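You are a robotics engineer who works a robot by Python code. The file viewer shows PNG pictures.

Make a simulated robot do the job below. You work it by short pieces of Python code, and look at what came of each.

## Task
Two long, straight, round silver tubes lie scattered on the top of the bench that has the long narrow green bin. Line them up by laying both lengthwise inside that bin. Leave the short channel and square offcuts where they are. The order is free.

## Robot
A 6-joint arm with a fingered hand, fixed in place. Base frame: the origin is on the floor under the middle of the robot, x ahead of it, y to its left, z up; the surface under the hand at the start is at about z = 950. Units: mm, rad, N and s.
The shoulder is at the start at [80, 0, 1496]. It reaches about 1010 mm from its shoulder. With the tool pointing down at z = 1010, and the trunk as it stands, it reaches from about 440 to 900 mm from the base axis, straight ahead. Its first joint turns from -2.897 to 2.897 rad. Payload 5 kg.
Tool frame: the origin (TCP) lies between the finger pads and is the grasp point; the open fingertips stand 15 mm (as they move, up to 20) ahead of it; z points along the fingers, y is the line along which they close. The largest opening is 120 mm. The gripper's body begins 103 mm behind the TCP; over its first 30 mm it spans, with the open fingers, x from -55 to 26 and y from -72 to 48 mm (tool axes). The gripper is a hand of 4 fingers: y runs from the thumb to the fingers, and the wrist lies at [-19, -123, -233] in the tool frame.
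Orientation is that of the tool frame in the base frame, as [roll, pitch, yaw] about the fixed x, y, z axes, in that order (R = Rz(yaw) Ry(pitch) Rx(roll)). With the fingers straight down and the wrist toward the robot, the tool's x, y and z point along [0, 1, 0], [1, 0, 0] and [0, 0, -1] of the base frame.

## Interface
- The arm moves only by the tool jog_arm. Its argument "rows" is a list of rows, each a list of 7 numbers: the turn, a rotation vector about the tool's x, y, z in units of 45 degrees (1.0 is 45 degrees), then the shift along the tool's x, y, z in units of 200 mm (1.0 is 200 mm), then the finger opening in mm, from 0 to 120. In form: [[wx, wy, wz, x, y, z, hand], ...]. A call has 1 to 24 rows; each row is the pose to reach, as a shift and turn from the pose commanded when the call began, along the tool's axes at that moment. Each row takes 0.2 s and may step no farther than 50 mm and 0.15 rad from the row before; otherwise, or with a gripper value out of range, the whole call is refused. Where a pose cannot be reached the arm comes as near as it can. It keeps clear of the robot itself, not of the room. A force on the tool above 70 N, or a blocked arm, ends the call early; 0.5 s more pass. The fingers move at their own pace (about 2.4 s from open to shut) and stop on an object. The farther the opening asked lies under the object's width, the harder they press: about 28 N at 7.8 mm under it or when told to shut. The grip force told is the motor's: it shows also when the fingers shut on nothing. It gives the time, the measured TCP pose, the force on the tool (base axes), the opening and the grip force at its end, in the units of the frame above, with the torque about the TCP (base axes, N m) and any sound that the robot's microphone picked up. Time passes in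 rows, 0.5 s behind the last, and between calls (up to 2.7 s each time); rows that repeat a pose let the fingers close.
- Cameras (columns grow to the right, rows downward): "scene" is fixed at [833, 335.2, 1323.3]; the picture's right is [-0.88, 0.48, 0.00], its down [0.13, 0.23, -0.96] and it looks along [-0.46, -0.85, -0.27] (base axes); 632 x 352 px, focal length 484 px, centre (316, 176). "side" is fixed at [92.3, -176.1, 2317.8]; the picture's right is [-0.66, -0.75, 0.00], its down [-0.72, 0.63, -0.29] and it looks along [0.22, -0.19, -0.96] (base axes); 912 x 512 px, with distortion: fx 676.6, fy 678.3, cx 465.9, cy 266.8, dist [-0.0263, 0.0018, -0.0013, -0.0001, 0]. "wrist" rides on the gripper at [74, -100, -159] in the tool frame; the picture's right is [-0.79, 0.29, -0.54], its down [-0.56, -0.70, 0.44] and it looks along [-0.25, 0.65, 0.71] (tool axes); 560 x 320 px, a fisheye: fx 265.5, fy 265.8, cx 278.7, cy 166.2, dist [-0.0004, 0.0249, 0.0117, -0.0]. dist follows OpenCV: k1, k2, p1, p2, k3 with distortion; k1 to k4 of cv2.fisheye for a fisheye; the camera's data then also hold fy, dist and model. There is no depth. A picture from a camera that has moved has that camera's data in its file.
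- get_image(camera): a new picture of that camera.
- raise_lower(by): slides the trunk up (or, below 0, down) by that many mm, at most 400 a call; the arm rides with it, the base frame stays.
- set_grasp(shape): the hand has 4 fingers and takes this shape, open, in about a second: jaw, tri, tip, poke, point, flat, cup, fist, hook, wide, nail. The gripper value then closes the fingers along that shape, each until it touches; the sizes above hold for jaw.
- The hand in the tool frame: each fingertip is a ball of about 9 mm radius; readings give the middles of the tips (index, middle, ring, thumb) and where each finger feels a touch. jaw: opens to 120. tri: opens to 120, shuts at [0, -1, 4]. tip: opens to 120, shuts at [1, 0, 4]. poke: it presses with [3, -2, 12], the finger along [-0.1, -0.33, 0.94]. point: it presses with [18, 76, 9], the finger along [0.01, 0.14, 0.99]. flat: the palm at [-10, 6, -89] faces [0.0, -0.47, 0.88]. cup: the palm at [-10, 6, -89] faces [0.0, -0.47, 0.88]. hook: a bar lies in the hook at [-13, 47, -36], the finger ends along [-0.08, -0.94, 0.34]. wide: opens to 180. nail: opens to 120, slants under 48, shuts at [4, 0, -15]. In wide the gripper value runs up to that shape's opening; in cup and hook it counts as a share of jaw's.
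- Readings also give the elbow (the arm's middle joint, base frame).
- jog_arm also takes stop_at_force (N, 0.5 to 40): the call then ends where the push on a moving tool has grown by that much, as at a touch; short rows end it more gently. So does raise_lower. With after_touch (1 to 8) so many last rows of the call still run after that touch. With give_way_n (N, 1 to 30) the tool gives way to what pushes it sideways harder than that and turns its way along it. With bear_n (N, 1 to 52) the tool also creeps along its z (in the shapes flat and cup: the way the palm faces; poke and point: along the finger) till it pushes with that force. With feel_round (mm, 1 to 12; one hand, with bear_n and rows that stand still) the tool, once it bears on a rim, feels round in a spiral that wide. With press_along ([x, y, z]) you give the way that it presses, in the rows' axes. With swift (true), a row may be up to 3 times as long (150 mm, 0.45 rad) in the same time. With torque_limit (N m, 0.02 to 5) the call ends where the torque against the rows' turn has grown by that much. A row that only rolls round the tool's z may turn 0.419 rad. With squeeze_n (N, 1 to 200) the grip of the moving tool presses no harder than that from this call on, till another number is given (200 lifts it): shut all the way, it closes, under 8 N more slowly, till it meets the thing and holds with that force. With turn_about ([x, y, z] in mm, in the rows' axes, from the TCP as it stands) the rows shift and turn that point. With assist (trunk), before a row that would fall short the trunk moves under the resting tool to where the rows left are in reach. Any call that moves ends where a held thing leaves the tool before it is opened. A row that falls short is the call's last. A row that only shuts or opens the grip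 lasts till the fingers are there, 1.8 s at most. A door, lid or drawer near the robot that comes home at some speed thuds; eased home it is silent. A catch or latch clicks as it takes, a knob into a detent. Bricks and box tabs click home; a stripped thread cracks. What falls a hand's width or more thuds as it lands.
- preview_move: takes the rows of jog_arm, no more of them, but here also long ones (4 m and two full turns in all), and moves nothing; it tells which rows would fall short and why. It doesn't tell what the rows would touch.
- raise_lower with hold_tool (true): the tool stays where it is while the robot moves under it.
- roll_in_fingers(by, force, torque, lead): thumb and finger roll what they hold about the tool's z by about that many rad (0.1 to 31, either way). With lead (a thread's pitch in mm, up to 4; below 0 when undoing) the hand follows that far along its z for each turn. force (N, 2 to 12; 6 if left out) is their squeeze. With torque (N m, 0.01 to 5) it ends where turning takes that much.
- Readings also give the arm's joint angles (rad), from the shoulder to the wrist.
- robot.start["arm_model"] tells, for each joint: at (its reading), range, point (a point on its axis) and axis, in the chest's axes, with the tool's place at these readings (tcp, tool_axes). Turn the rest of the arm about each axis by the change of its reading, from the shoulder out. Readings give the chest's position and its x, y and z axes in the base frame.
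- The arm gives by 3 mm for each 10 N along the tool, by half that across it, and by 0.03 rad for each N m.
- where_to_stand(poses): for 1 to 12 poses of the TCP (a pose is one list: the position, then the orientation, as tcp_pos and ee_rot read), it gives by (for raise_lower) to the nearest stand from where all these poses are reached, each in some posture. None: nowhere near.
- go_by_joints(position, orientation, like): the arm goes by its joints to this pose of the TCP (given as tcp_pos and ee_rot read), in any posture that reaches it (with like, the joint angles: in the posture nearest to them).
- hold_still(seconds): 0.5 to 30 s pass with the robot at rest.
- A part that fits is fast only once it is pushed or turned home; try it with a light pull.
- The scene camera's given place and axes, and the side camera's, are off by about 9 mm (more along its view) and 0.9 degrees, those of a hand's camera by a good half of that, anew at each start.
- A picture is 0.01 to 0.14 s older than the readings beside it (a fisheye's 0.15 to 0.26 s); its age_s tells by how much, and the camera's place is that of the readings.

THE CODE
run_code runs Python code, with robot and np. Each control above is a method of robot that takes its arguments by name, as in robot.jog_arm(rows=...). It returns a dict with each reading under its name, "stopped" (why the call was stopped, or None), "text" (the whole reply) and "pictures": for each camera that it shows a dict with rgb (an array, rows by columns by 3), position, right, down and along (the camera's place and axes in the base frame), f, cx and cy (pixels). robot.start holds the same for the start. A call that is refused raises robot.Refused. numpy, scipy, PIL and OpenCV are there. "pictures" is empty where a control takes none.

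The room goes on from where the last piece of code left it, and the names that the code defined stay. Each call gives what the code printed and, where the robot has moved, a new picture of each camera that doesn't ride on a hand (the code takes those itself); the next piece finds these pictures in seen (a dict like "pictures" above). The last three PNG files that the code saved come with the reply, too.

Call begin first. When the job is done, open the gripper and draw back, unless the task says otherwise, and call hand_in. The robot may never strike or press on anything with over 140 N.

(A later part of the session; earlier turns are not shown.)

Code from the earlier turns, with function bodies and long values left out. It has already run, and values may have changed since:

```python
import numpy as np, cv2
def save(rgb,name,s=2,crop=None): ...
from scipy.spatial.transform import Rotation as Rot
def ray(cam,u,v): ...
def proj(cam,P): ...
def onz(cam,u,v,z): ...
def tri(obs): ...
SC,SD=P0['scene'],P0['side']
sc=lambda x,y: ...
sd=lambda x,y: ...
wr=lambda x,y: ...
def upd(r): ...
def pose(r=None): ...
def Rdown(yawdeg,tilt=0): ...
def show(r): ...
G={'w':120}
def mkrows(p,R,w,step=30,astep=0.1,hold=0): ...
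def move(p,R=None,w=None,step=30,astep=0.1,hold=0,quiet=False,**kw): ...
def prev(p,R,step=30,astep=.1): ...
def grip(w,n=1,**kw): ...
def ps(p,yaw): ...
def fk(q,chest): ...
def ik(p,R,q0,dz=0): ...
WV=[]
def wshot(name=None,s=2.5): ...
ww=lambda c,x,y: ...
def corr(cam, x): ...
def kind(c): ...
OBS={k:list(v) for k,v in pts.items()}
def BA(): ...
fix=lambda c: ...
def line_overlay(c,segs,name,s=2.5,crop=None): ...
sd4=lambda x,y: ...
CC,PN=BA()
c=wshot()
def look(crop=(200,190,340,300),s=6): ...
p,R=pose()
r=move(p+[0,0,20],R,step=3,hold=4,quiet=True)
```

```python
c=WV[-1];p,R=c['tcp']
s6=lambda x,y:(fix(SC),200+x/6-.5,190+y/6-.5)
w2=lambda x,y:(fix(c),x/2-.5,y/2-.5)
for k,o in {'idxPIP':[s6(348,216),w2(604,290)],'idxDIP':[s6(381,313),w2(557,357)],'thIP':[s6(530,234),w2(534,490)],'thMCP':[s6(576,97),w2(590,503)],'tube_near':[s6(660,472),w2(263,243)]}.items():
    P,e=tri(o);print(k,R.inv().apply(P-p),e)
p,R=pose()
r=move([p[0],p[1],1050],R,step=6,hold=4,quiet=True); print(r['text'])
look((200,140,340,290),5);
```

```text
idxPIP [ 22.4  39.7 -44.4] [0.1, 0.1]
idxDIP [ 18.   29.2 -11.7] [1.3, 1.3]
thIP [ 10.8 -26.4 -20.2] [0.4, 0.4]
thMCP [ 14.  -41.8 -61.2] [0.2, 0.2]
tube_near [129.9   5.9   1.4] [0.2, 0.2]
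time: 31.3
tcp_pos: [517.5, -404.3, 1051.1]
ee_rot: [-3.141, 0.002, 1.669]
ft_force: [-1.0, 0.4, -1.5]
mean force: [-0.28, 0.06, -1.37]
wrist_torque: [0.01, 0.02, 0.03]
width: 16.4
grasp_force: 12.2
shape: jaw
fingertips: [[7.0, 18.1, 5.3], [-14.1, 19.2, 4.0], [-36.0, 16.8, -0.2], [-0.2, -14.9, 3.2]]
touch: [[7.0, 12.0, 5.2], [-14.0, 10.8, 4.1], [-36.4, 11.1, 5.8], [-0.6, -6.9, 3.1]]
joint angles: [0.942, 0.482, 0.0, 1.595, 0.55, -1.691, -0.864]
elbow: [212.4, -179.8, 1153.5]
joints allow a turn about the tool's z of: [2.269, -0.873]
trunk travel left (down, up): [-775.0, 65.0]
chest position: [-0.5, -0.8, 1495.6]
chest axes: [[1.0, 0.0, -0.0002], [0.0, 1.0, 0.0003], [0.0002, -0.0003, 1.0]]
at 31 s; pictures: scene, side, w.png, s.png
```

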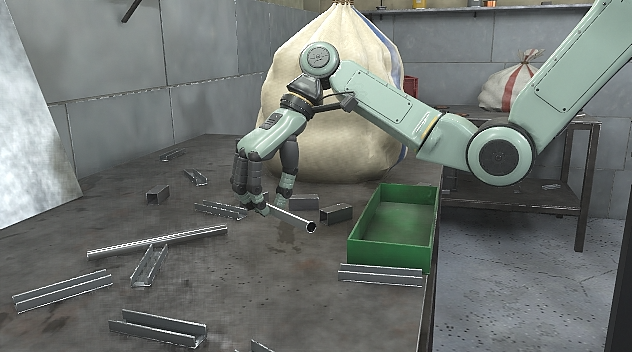

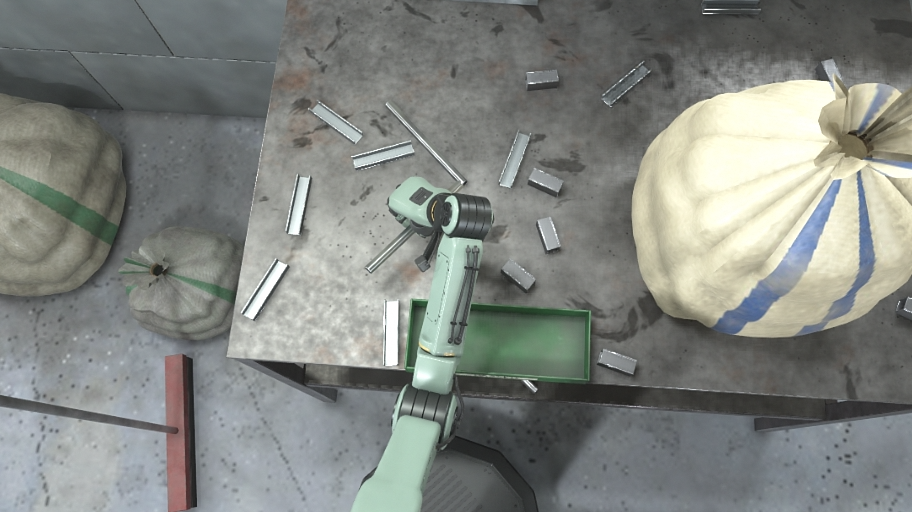

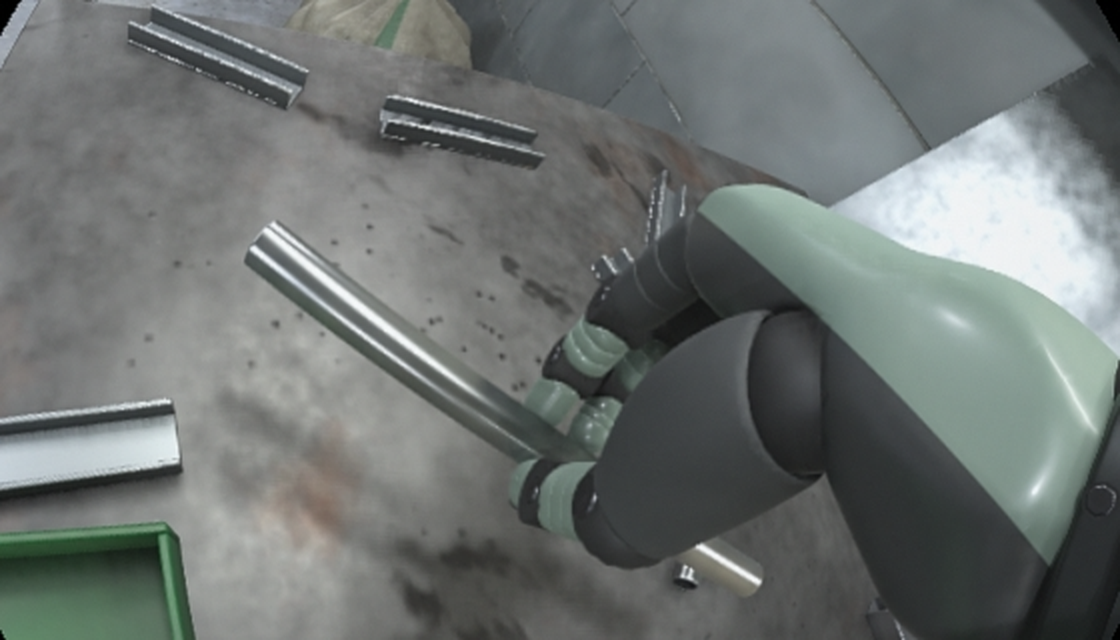

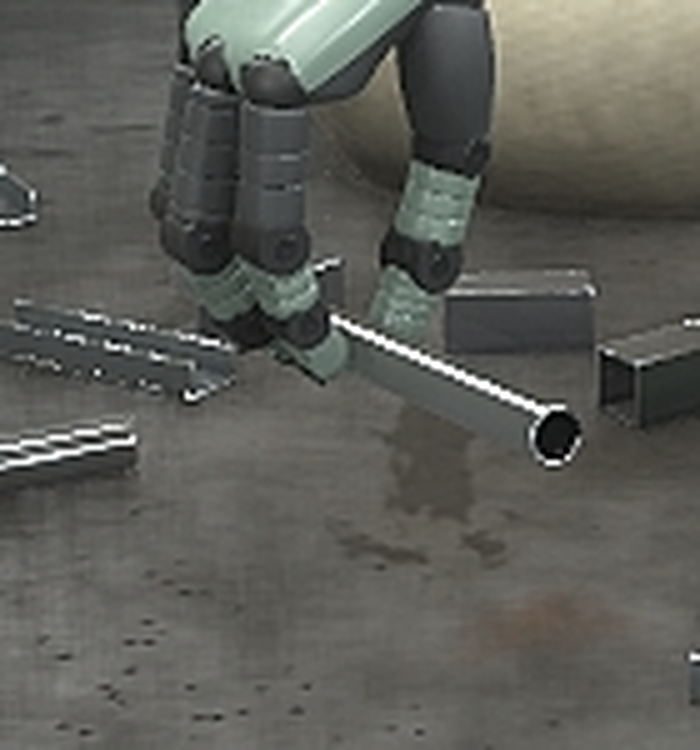

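```python
def smove(p,R,n=24,quiet=False,hold=0,**kw):
    p0,R0=pose()
    d=R0.inv().apply(np.array(p,float)-p0); rv=(R0.inv()*R).as_rotvec()
    ts=(1-np.cos(np.pi*np.arange(1,n+1)/n))/2
    rows=[[float(x) for x in (*(rv*t/(np.pi/4)),*(d*t/200),G['w'])] for t in ts]
    rows+=[rows[-1]]*hold
    pv=robot.preview_move(rows=rows)['text']
    if 'every row is in reach' not in pv:
        print('NOT MOVED',pv);return None
    r=upd(robot.jog_arm(rows=rows,**kw))
    if not quiet: print(r['text'])
    return r
BC=np.mean([PN[k] for k in('binc','bin_c2','bin_c3','bin_c4')],0)
ba=np.radians(45.5);BU=np.array([np.cos(ba),np.sin(ba),0]);BV=np.array([np.sin(ba),-np.cos(ba),0])
def binp(u,v,z):
    p=BC+u*BU+v*BV;p[2]=z;return p
print(BC)
smove(binp(0,-10,1050),Rdown(47.4))
look((320,130,470,290),6);
```

```text
[ 244.4 -387.1 1001.4]
time: 36.4
tcp_pos: [238.1, -380.9, 1050.4]
ee_rot: [-3.134, -0.003, 0.831]
ft_force: [-0.3, 0.4, -2.0]
wrist_torque: [-0.01, -0.01, 0.0]
width: 16.7
grasp_force: 11.3
shape: jaw
fingertips: [[7.6, 18.4, 5.1], [-14.2, 18.2, 3.7], [-35.4, 15.9, 2.5], [-0.2, -14.9, 3.2]]
touch: [[8.3, 10.6, 4.2], [-14.0, 11.3, 5.7], [-35.8, 9.7, 7.3], [-0.4, -7.6, 3.8]]
joint angles: [1.4, 0.0, 0.0, 2.29, 0.382, -1.751, -0.485]
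elbow: [86.7, -40.2, 1091.1]
joints allow a turn about the tool's z of: [1.396, -0.524]
trunk travel left (down, up): [-775.0, 65.0]
chest position: [-0.6, -0.6, 1495.6]
chest axes: [[1.0, 0.0, -0.0001], [0.0, 1.0, 0.0002], [0.0001, -0.0002, 1.0]]
at 36 s; pictures: scene, side, w.png, s.png
```

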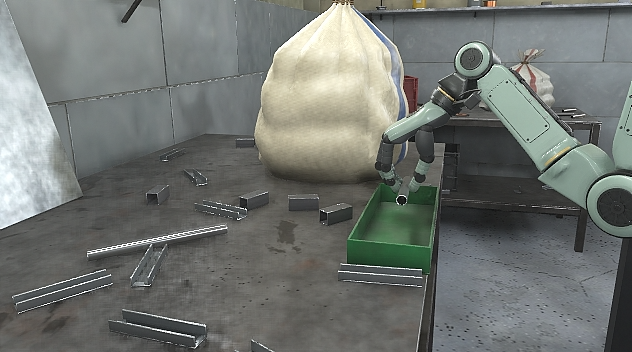

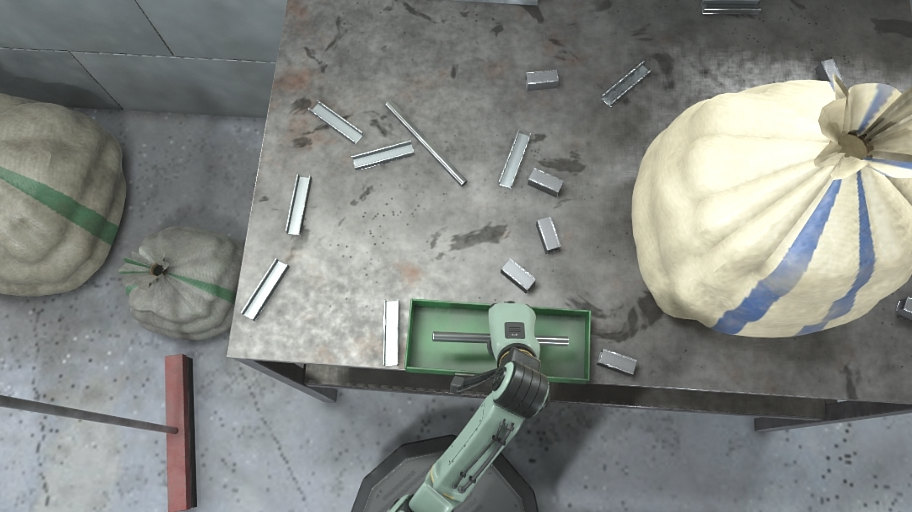

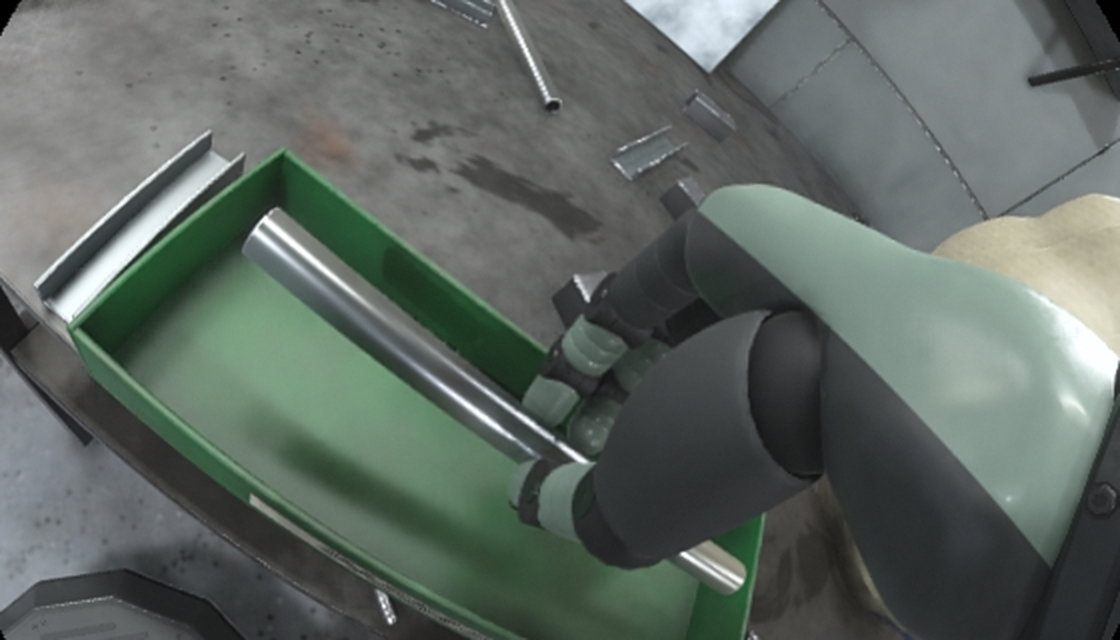

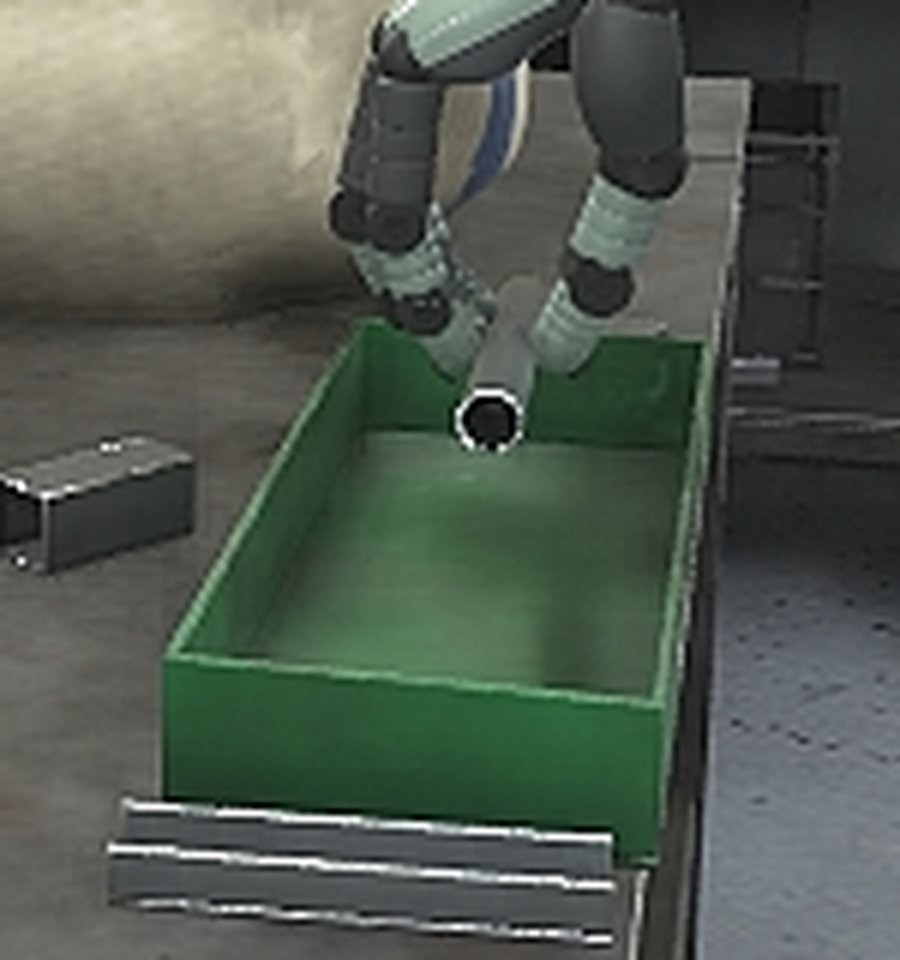

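```python
c=WV[-1];p,R=c['tcp']
s6=lambda x,y:(fix(SC),320+x/6-.5,130+y/6-.5)
w2=lambda x,y:(fix(c),x/2-.5,y/2-.5)
def ontool(o,xt):
    a,d=ray(*o);a=R.inv().apply(a-p);d=R.inv().apply(d);return a+d*(xt-a[0])/d[0]
def tobin(P): return np.array([(P-BC)@BU,(P-BC)@BV,P[2]])
for k,(x,y,xt) in {'midPIP':(329,215,-14),'mid2':(352,258,-14),'midDIP':(385,310,-14),'thIP':(635,290,0),'th2':(665,200,0),'thMCP':(688,170,0),'thtip':(592,362,0)}.items(): print(k,ontool(s6(x,y),xt))
for k,o in {'c1':[s6(165,657),w2(283,150)],'c2':[s6(668,707),w2(69,327)],'tn':[s6(490,420),w2(260,231),(fix(SD),433,337)],'tf':[s6(522,292),w2(738,581),(fix(SD),569,342)]}.items():
    P,e=tri(o);print(k,P,tobin(P),R.inv().apply(P-p),e)
for x,y in[(178,652),(657,697),(366,324),(700,344)]: print(tobin(onz(*s6(x,y),1001.5)))
print(tobin(p))
```

```text
midPIP [-14.   64.1 -36.4]
mid2 [-14.   56.1 -21.7]
midDIP [-14.   44.6  -4. ]
thIP [  0.  -37.8 -18.8]
th2 [  0.  -46.  -49.3]
thMCP [  0.  -52.7 -59.5]
thtip [  0.  -25.    6.4]
c1 [ 420.8 -308.7 1001.9] [ 179.6   70.9 1001.9] [176.4  86.7  48.4] [0.2, 0.2]
c2 [ 323.  -210.6 1002.6] [ 181.1  -67.6 1002.6] [182.9 -51.7  48.8] [1.7, 1.7]
tn [ 322.7 -287.2 1063. ] [ 126.1  -14.1 1063. ] [126.2  -0.8 -12.2] [1.0, 1.2, 1.8]
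tf [ 150.1 -482.  1029.3] [-133.7   -0.7 1029.3] [-134.     3.3   20.6] [1.9, 0.5, 1.7]
[ 174.4   68.1 1001.5]
[ 173.   -65.9 1001.5]
[-174.6   65.3 1001.5]
[-177.8  -64.  1001.5]
[   0.    -8.8 1050.4]
at 36 s; pictures: none, as the robot has not moved
```

```python
def Rplace(t,tilt,head=45.5):
    a=np.array(t,float);a/=np.linalg.norm(a);c_=np.array([0,0,1.])-a[2]*a;c_/=np.linalg.norm(c_);b=np.cross(c_,a)
    return Rdown(head,tilt)*Rot.from_matrix(np.array([a,b,c_]))
RA=Rplace((260,-4,-31),14)
r=smove(binp(3,-24,1008),RA,n=14,hold=2)
look((320,150,470,290),6);
```

```text
time: 39.7
tcp_pos: [229.0, -367.2, 1007.4]
ee_rot: [-2.898, 0.118, 0.809]
ft_force: [-0.7, -0.1, -2.3]
mean force: [-0.15, 0.32, -1.49]
wrist_torque: [-0.02, 0.02, -0.01]
width: 16.7
grasp_force: 12.2
shape: jaw
fingertips: [[7.6, 18.4, 5.1], [-14.2, 18.2, 3.7], [-36.8, 13.5, 0.4], [-0.2, -14.9, 3.2]]
touch: [[8.6, 10.6, 3.7], [-14.3, 11.6, 6.2], [-36.4, 8.1, 5.8], [-0.2, -7.6, 2.9]]
joint angles: [1.234, 0.005, 0.0, 2.215, 0.084, -1.808, -0.461]
elbow: [92.3, -41.3, 1089.9]
joints allow a turn about the tool's z of: [1.396, -0.524]
trunk travel left (down, up): [-775.0, 65.0]
chest position: [-0.6, -0.9, 1495.6]
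chest axes: [[1.0, 0.0, -0.0001], [0.0, 1.0, 0.0003], [0.0001, -0.0003, 1.0]]
at 40 s; pictures: scene, side, w.png, s.png
```

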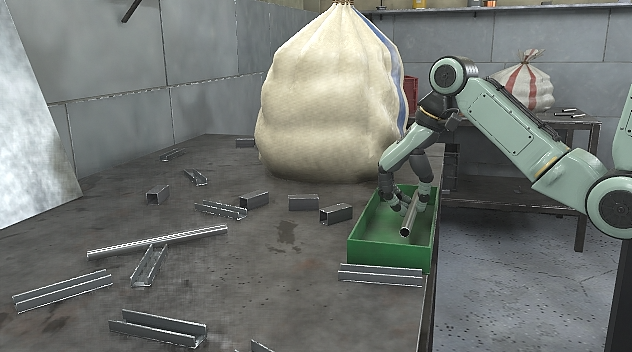

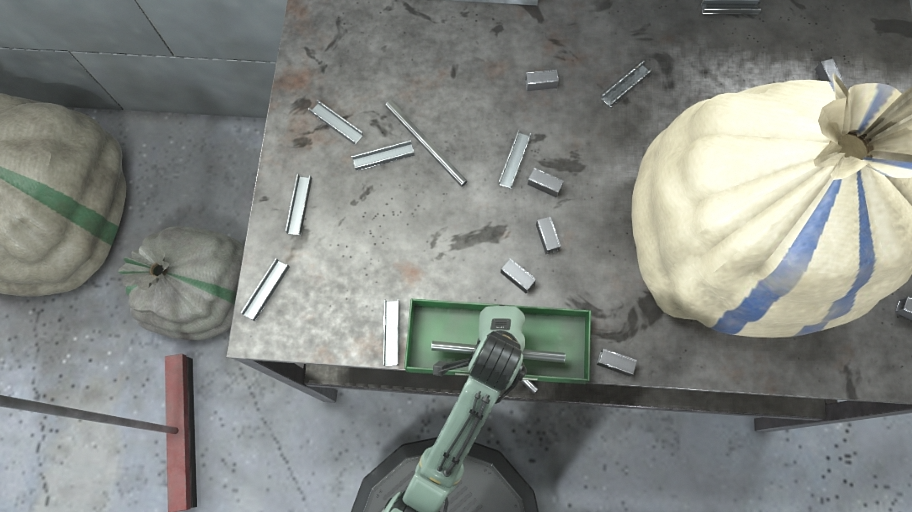

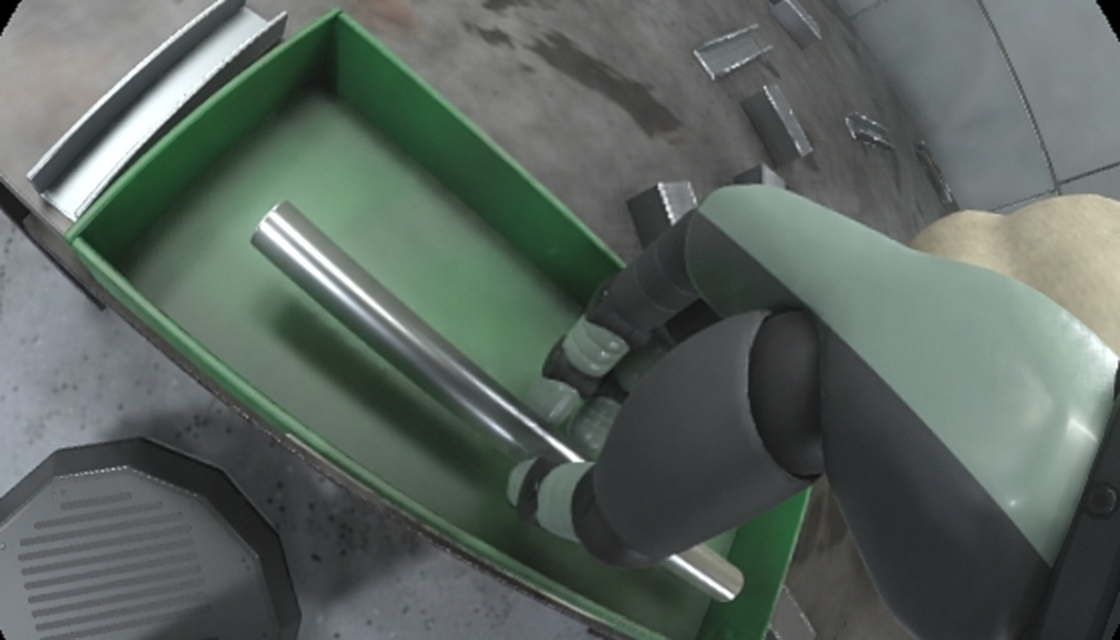

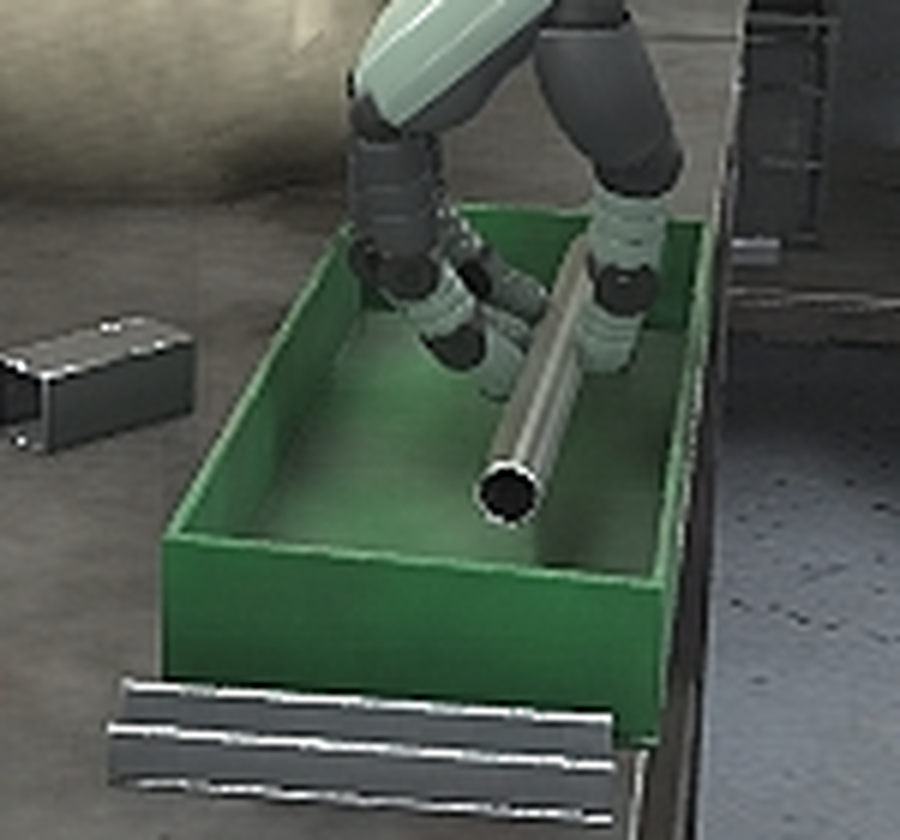

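```python
p,R=pose()
R2=Rot.from_euler('z',1.5,degrees=True)*R
r=move(binp(3,-26,963),R2,step=2,stop_at_force=2.5,quiet=True);print(r['text']);print(tobin(pose()[0]))
look((320,150,470,290),6);
```

```text
time: 44.2
tcp_pos: [228.6, -368.4, 975.1]
ee_rot: [-2.899, 0.119, 0.827]
ft_force: [0.2, 0.7, -1.4]
wrist_torque: [0.04, 0.04, 0.0]
width: 16.3
grasp_force: 12.2
shape: jaw
fingertips: [[7.6, 18.4, 5.1], [-14.2, 18.2, 3.7], [-36.3, 12.9, 0.3], [-0.2, -14.9, 3.2]]
touch: [[7.8, 11.6, 5.0], [-12.9, 11.1, 6.2], [-35.6, 7.6, 5.4], [0.4, -7.9, 2.7]]
joint angles: [1.239, -0.033, 0.0, 2.15, 0.091, -1.707, -0.489]
elbow: [88.0, -24.7, 1087.9]
joints allow a turn about the tool's z of: [1.571, -0.698]
trunk travel left (down, up): [-775.0, 65.0]
chest position: [-0.7, -0.5, 1495.6]
chest axes: [[1.0, 0.0, 0.0], [0.0, 1.0, 0.0001], [0.0, -0.0001, 1.0]]
stopped in row 20: the force on the tool changed by as much as was asked; the commanded pose now lies on the row's line, as far along as the tool got
[  2.3 -24.3 975.1]
at 44 s; pictures: scene, side, w.png, s.png
```

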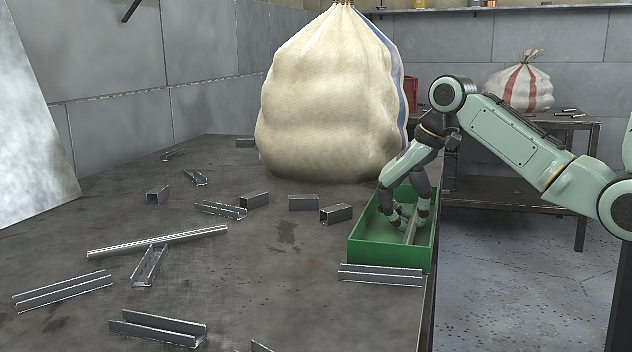

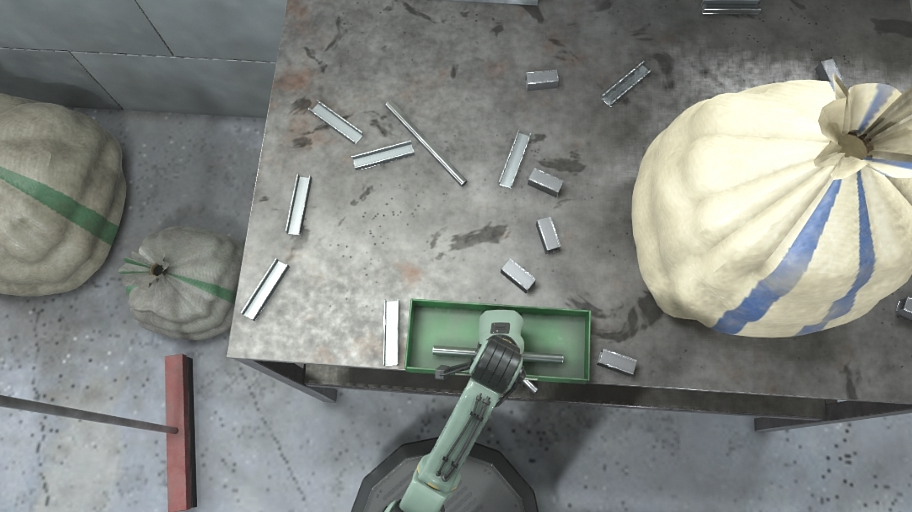

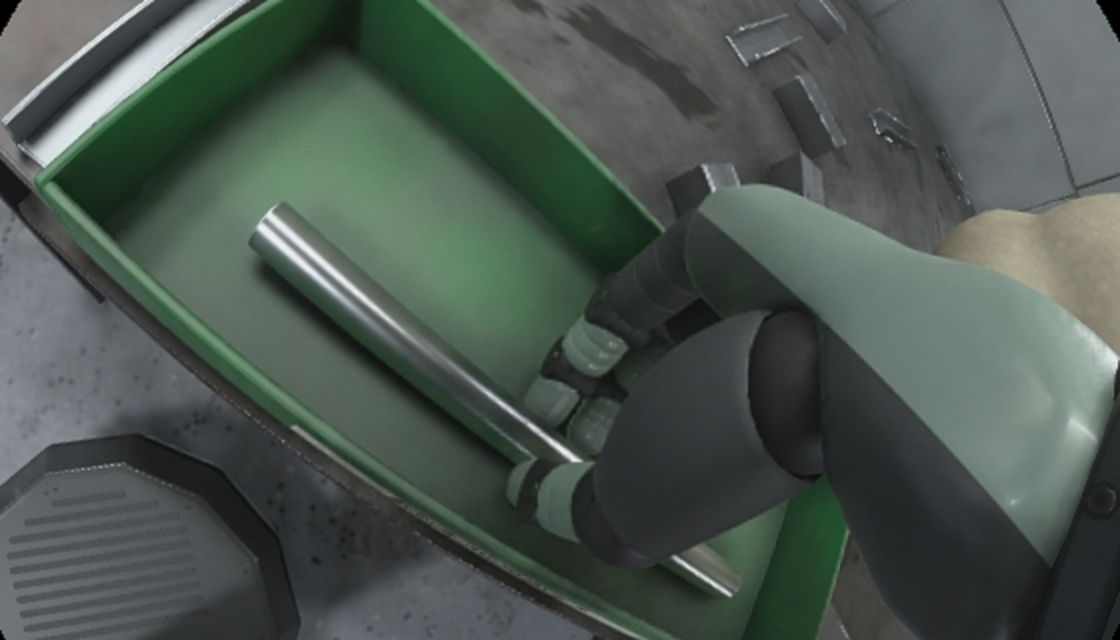

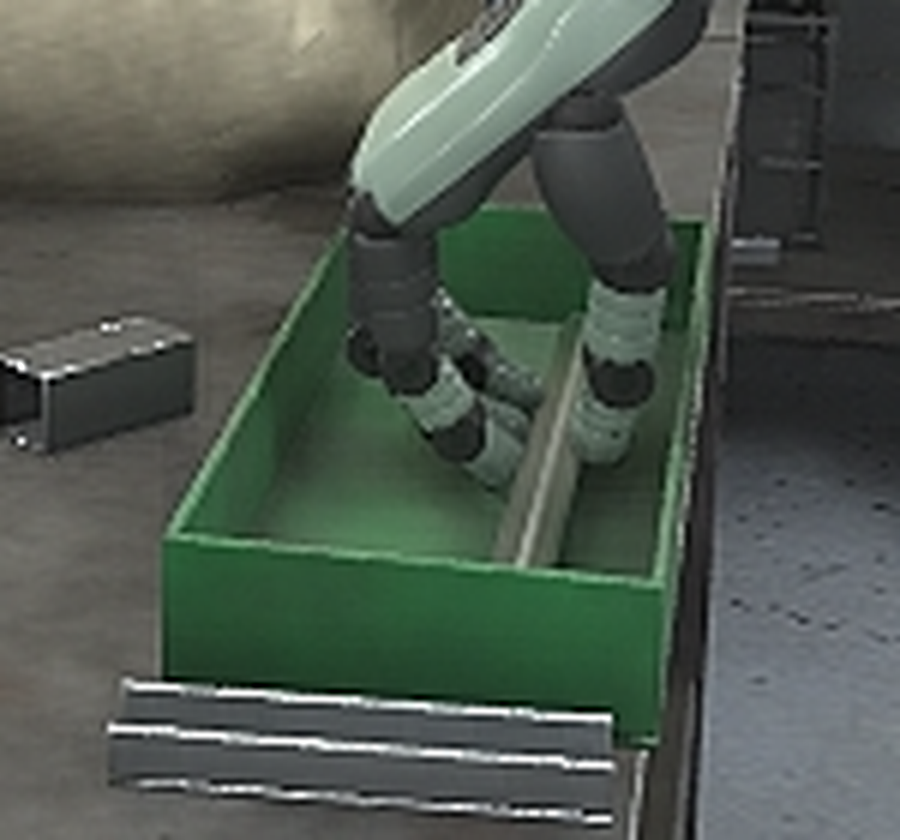

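```python
G['w']=26
r=upd(robot.jog_arm(rows=[[0,0,0,0,0,0,26]]*5));print(r['text'])
look((320,150,470,290),6);
```

```text
time: 46.1
tcp_pos: [228.0, -368.7, 975.4]
ee_rot: [-2.902, 0.118, 0.829]
ft_force: [0.4, 0.5, 2.0]
mean force: [-0.48, 0.32, 1.17]
wrist_torque: [-0.01, -0.06, -0.01]
width: 24.2
grasp_force: 0.1
shape: jaw
fingertips: [[8.4, 21.8, 5.5], [-14.0, 21.1, 4.0], [-35.5, 17.9, 0.7], [0.6, -20.2, 3.3]]
touch: [[12.9, 22.9, 15.3], -, -, -]
joint angles: [1.241, -0.031, 0.0, 2.15, 0.093, -1.707, -0.489]
elbow: [88.0, -24.7, 1087.9]
joints allow a turn about the tool's z of: [1.571, -0.698]
trunk travel left (down, up): [-775.0, 65.0]
chest position: [-0.9, -0.2, 1495.6]
chest axes: [[1.0, 0.0, 0.0002], [0.0, 1.0, -0.0001], [-0.0002, 0.0001, 1.0]]
at 46 s; pictures: scene, side, w.png, s.png
```

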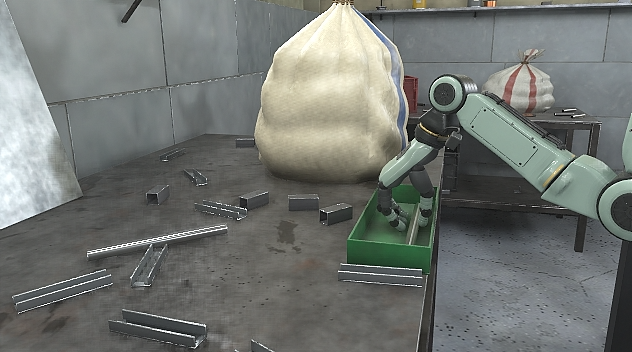

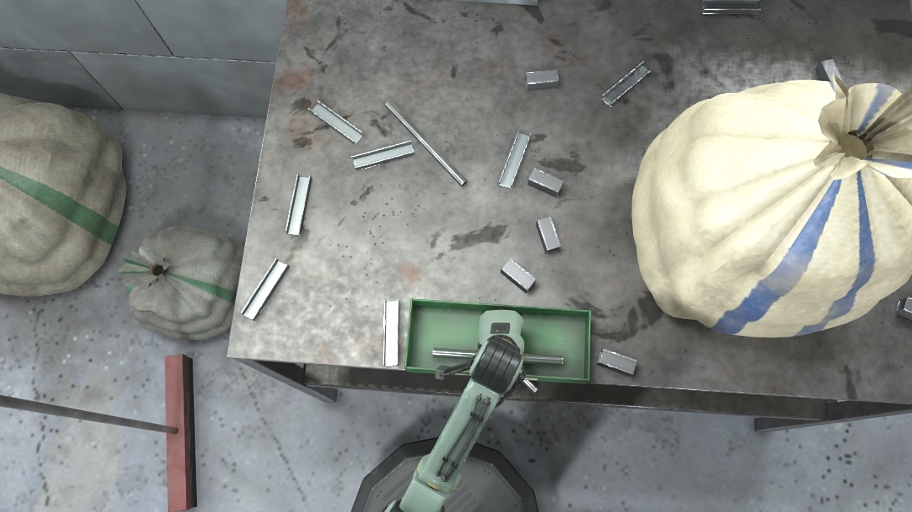

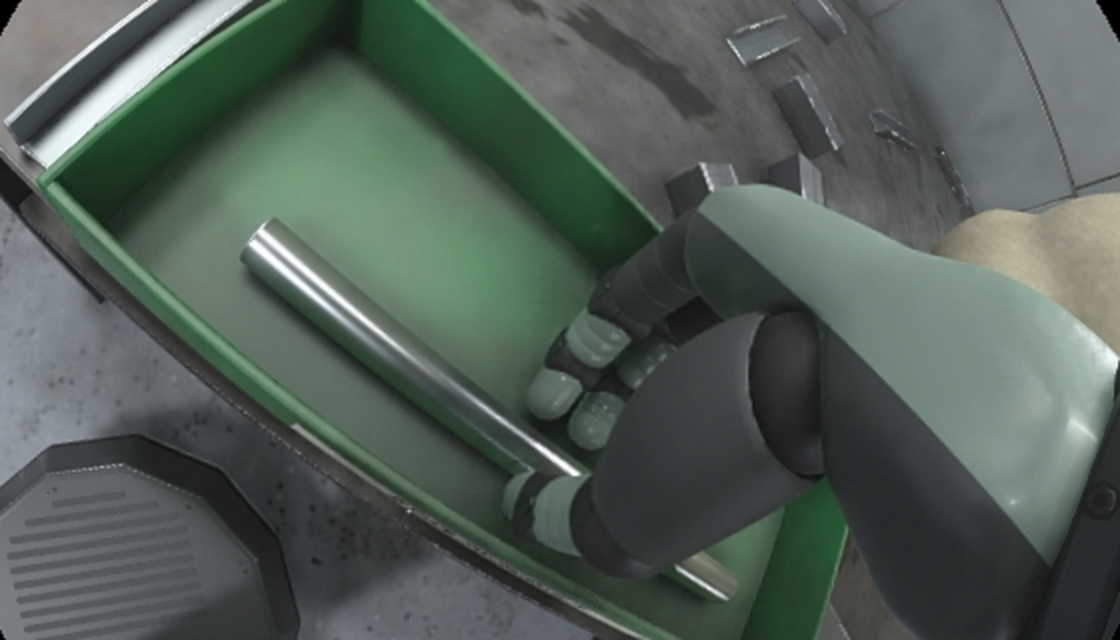

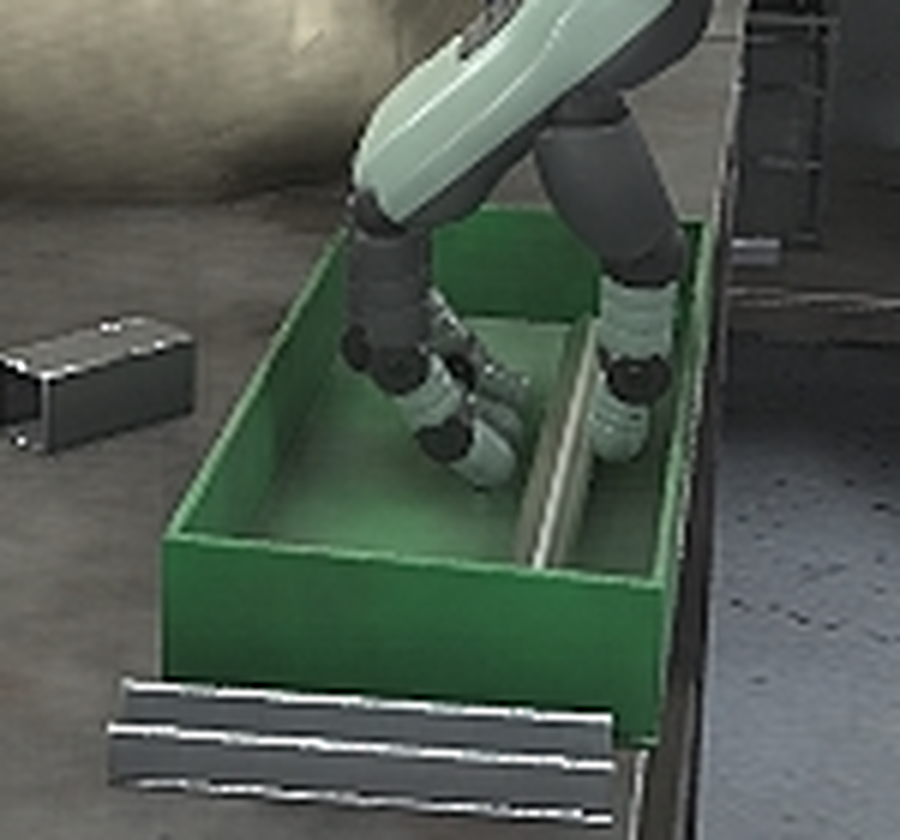

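```python
p,R=pose()
move(p+[0,0,50]+2*BV,R,step=6,quiet=True)
smove(binp(10,10,1075),Rdown(45),n=10,quiet=True)
wshot('w0.png',2)
r=smove((480,-440,1090),Rdown(15),n=18,quiet=True);show(r)
wshot('w1.png',2)
r=smove((600,-530,1080),Rdown(1),n=14,quiet=True,hold=2);show(r)
wshot('w2.png',2)
```

```text
{'stopped': None, 'time': 54.5, 'tcp_pos': [481.3, -439.4, 1088.9], 'ee_rot': [-3.138, 0.003, 0.263], 'ft_force': [0.1, 0.5, -0.2], 'wrist_torque': [0.0, 0.02, 0.03], 'width': 27.3, 'grasp_force': 0.1, 'joint angles': [0.75, 0.394, 0.0, 1.868, -0.326, -1.691, 0.422], 'elbow': [221.3, -133.4, 1137.6]}
   joints allow a turn about the tool's z of [0.873, -1.92]
{'stopped': None, 'time': 57.8, 'tcp_pos': [597.9, -529.3, 1083.4], 'ee_rot': [3.139, -0.01, 0.021], 'ft_force': [-1.2, 0.1, 0.1], 'wrist_torque': [0.01, 0.0, 0.0], 'width': 27.3, 'grasp_force': 0.2, 'joint angles': [0.688, 0.763, 0.0, 1.18, -0.473, -1.491, 0.794], 'elbow': [322.8, -195.7, 1226.7]}
   mean force [-0.32, -0.16, 0.34]
   joints allow a turn about the tool's z of [0.698, -1.92]
at 58 s; pictures: scene, side, w0.png, w1.png, w2.png
```

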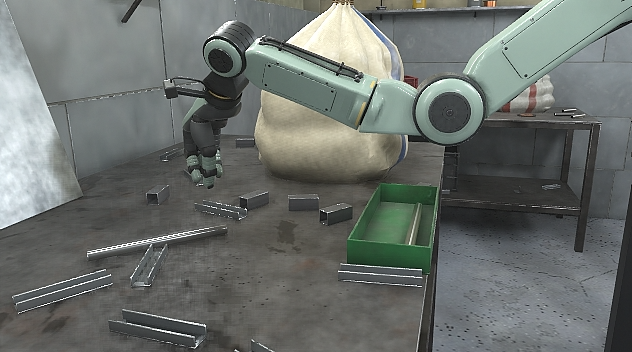

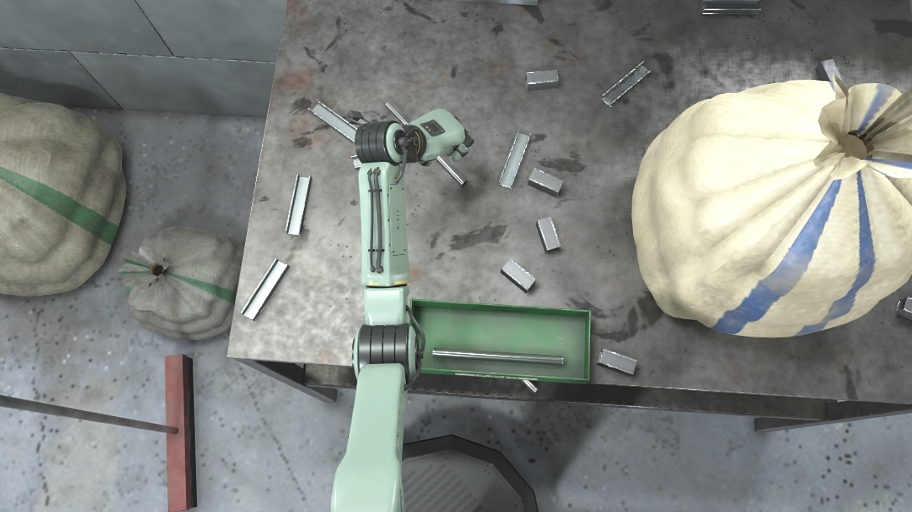

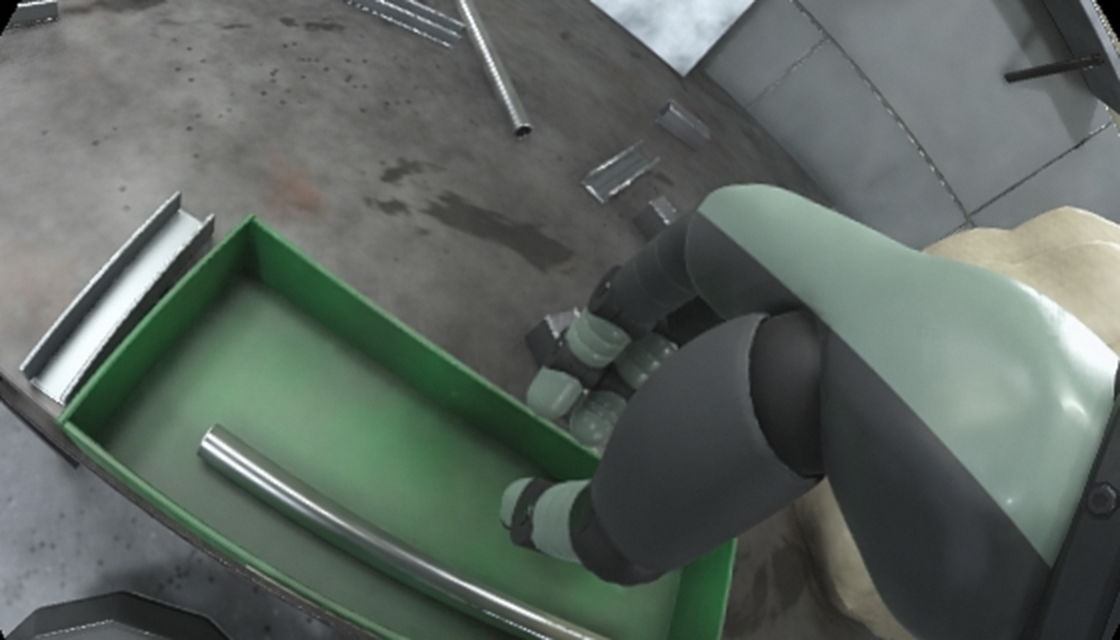

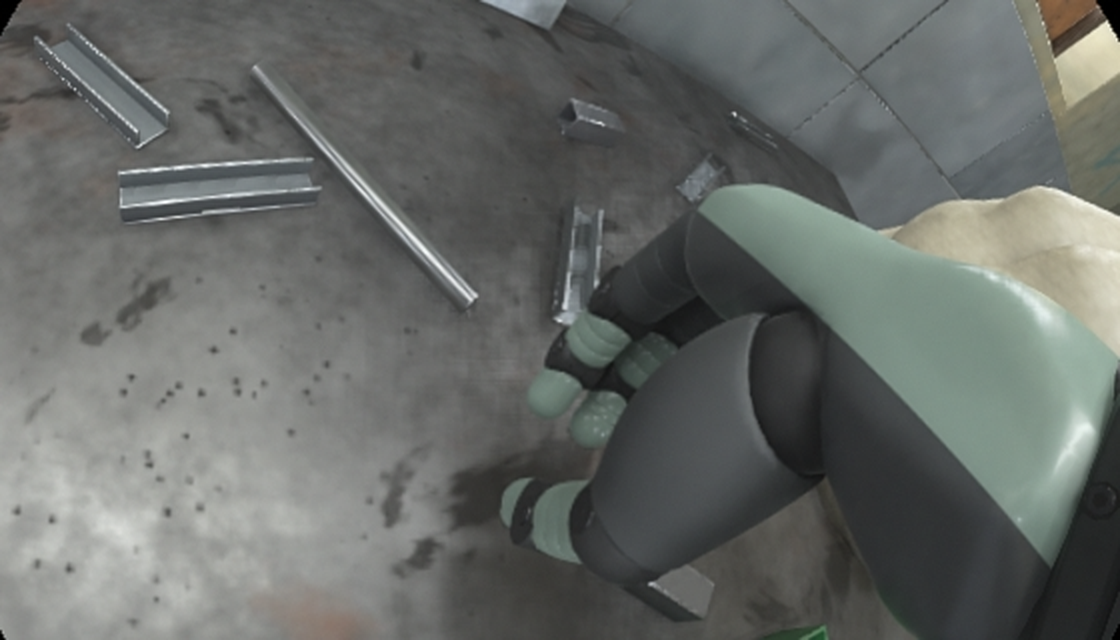

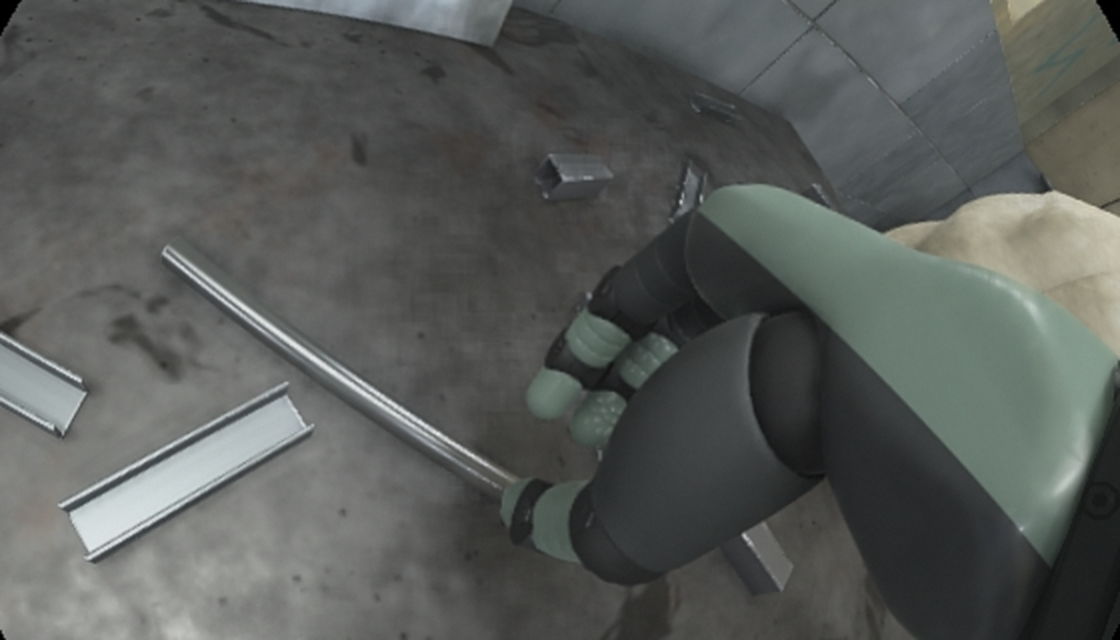

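```python
Wa,Wb,Wc=WV[-3:]
v2=lambda c,x,y:(c,x/2-.25,y/2-.25)
OBS['B_1']+=[v2(Wb,468,301),v2(Wa,523,129)]
OBS['B_2']+=[v2(Wb,256,70),v2(Wc,168,253)]
OBS['chB1']+=[v2(Wb,313,159),v2(Wc,288,383)]
OBS['chB2']+=[v2(Wb,321,188),v2(Wc,314,427)]
OBS['chB3']=[v2(Wb,119,172),v2(Wc,59,507)]
OBS['binc']+=[v2(Wa,251,216)];OBS['bin_c2']+=[v2(Wa,59,421)]
OBS['ch']+=[v2(Wa,179,192)]
CC,PN=BA()
r=upd(robot.raise_lower(by=-140,hold_tool=True));show(r);print(r['chest position'])
```

```text
A_near [ 534.5 -235.7  961.6] [[0.2, 0.3], [-0.0, 0.4], [0.5, -0.6], [0.8, -0.1], [-0.3, 0.3]]
A_far [ 558.7 -494.1  962.4] [[0.5, 0.3], [0.0, -0.6], [2.7, 0.3], [-0.2, -0.3]]
s1 [ 520.2 -213.8  952.6] [[-0.3, -0.5], [0.2, 0.7], [1.0, -0.1], [-0.4, 0.0], [-0.2, -0.2]]
s2 [ 597.  -265.2  953.3] [[-0.2, -0.4], [-0.0, 0.4], [0.1, -0.1], [-0.0, 0.2], [0.0, -0.3]]
s3 [ 584.5 -276.4  954.5] [[-0.2, 0.1], [-0.1, 0.4], [0.4, -0.1], [-0.3, -0.2], [0.2, 0.0]]
s4 [ 624.2 -272.   951.9] [[-0.1, -0.4], [-0.0, 0.7], [-0.3, -0.1], [0.2, 0.0], [0.1, -0.1]]
s5 [ 610.7 -283.5  950.4] [[-0.3, -0.2], [0.2, 0.5], [0.0, -0.1], [-0.1, 0.0], [0.1, -0.1]]
s6 [ 630.  -424.2  953.8] [[-0.3, -0.1], [0.1, 0.6], [0.1, -0.3]]
binc [ 420.9 -310.1 1000.8] [[0.4, -0.8], [0.2, 0.5], [-0.2, -0.0], [0.3, -0.0], [-0.6, 0.1], [-0.2, -0.2]]
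ch [ 461.6 -271.8  974. ] [[-1.5, -0.4], [-0.7, 0.1], [0.1, 0.5], [0.4, -0.2], [-1.6, 4.1], [0.2, -0.9]]
B_1 [ 555.5 -563.2  961.1] [[-2.2, -0.4], [-0.1, -0.1], [0.5, -1.0], [0.4, -0.1], [-0.0, 0.4], [0.8, 2.2], [-0.9, 1.0]]
B_2 [ 811.  -558.5  965.8] [[-0.0, 0.2], [0.2, 0.6], [0.7, 0.0], [-0.3, 1.1], [0.4, -0.1], [-0.3, -0.2]]
bin_c2 [ 323.4 -212.6  999.6] [[-0.3, -0.1], [-0.8, -1.8], [-0.1, 0.6]]
bin_c3 [ 169.1 -564.9  998.4] [[-0.4, -0.1], [0.0, 0.3]]
bin_c4 [  72.3 -467.5  999.3] [[0.4, 0.1], [0.0, -0.4]]
tablecorner [583.6  42.8 954.3] [[0.2, 0.2], [-0.6, 0.1], [0.6, -0.2]]
A2_near [ 506.  -276.9  961.6] [[1.2, 1.0], [-0.4, -2.7], [0.5, -0.0], [-0.8, 0.7]]
A2_far [ 531.8 -538.4  962.5] [[-0.4, -0.5], [1.0, -0.1], [0.7, -2.2]]
chB1 [ 705.3 -539.6  970.1] [[0.3, -0.3], [0.3, -0.2], [-0.1, 0.4], [-0.3, -0.2]]
chB2 [ 680.  -528.1  969.8] [[0.0, -0.1], [-1.1, -0.7], [-0.1, 1.2], [0.1, 0.0]]
chB3 [ 758.5 -419.3  973.3] [[-0.2, -0.1], [0.2, -0.0]]
[-0.8 -1.6]
[-0.1 -0.5]
[-0.2 -0.1]
[-1.1  0.5]
[ 0.5 -0. ]
[[ 4.2 -3.2  5.1]
 [-3.1 -3.6 10.3]
 [ 1.   2.9 -0.2]] [[ 0.  -0.2 -0.5]
 [-0.1 -0.2 -0.7]
 [ 0.2  0.1  1. ]]
{'stopped': None, 'time': 60.5, 'tcp_pos': [598.6, -530.5, 1084.4], 'ee_rot': [3.139, -0.01, 0.021], 'ft_force': [-0.3, 0.6, 0.4], 'wrist_torque': [0.02, -0.02, 0.01], 'width': 27.3, 'grasp_force': 0.0, 'joint angles': [0.688, 0.92, 0.0, 1.307, -0.478, -1.742, 0.665], 'elbow': [347.0, -221.7, 1139.9]}
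[-0.1, -0.7, 1355.9]
at 61 s; pictures: scene, side
```

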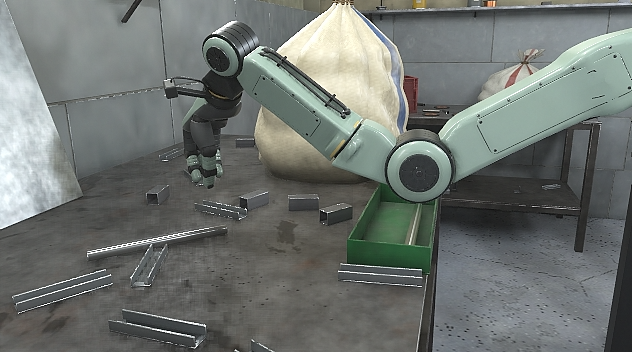

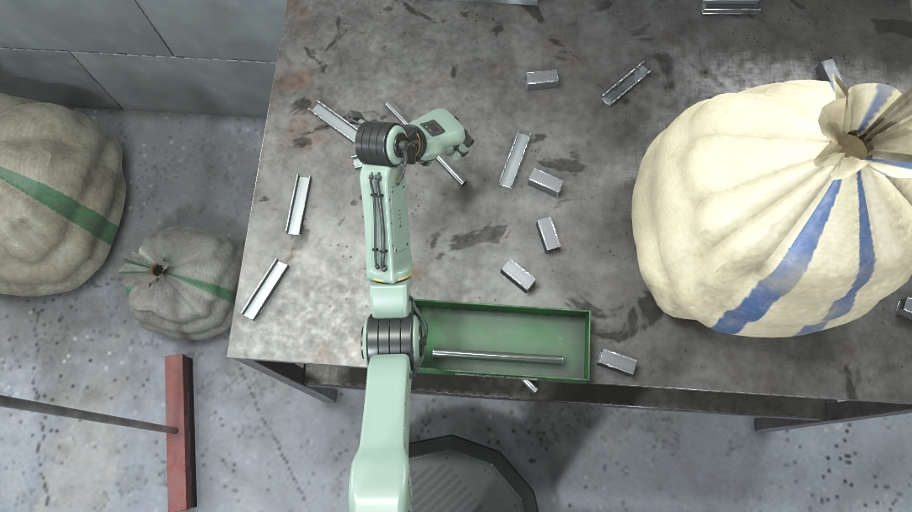

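```python
r=upd(robot.set_grasp(shape='tri'));print(r['fingertips'],r['width'])
for w_ in (30,16):
    r=grip(w_,3);print(w_,r['width'],r['fingertips'])
look((150,90,290,230),6);
```

```text
[[11.3, 68.2, 4.4], [-11.8, 67.2, 5.3], [-33.0, -9.3, -60.8], [-0.6, -68.3, 2.3]] 111.0
30 28.3 [[11.1, 24.2, 5.2], [-11.4, 24.0, 4.8], [-32.8, -9.0, -66.0], [0.3, -25.4, 3.0]]
16 16.3 [[10.9, 16.1, 4.9], [-11.8, 16.8, 4.5], [-32.8, -9.0, -66.0], [0.1, -18.4, 3.3]]
at 65 s; pictures: scene, side, w.png, s.png
```

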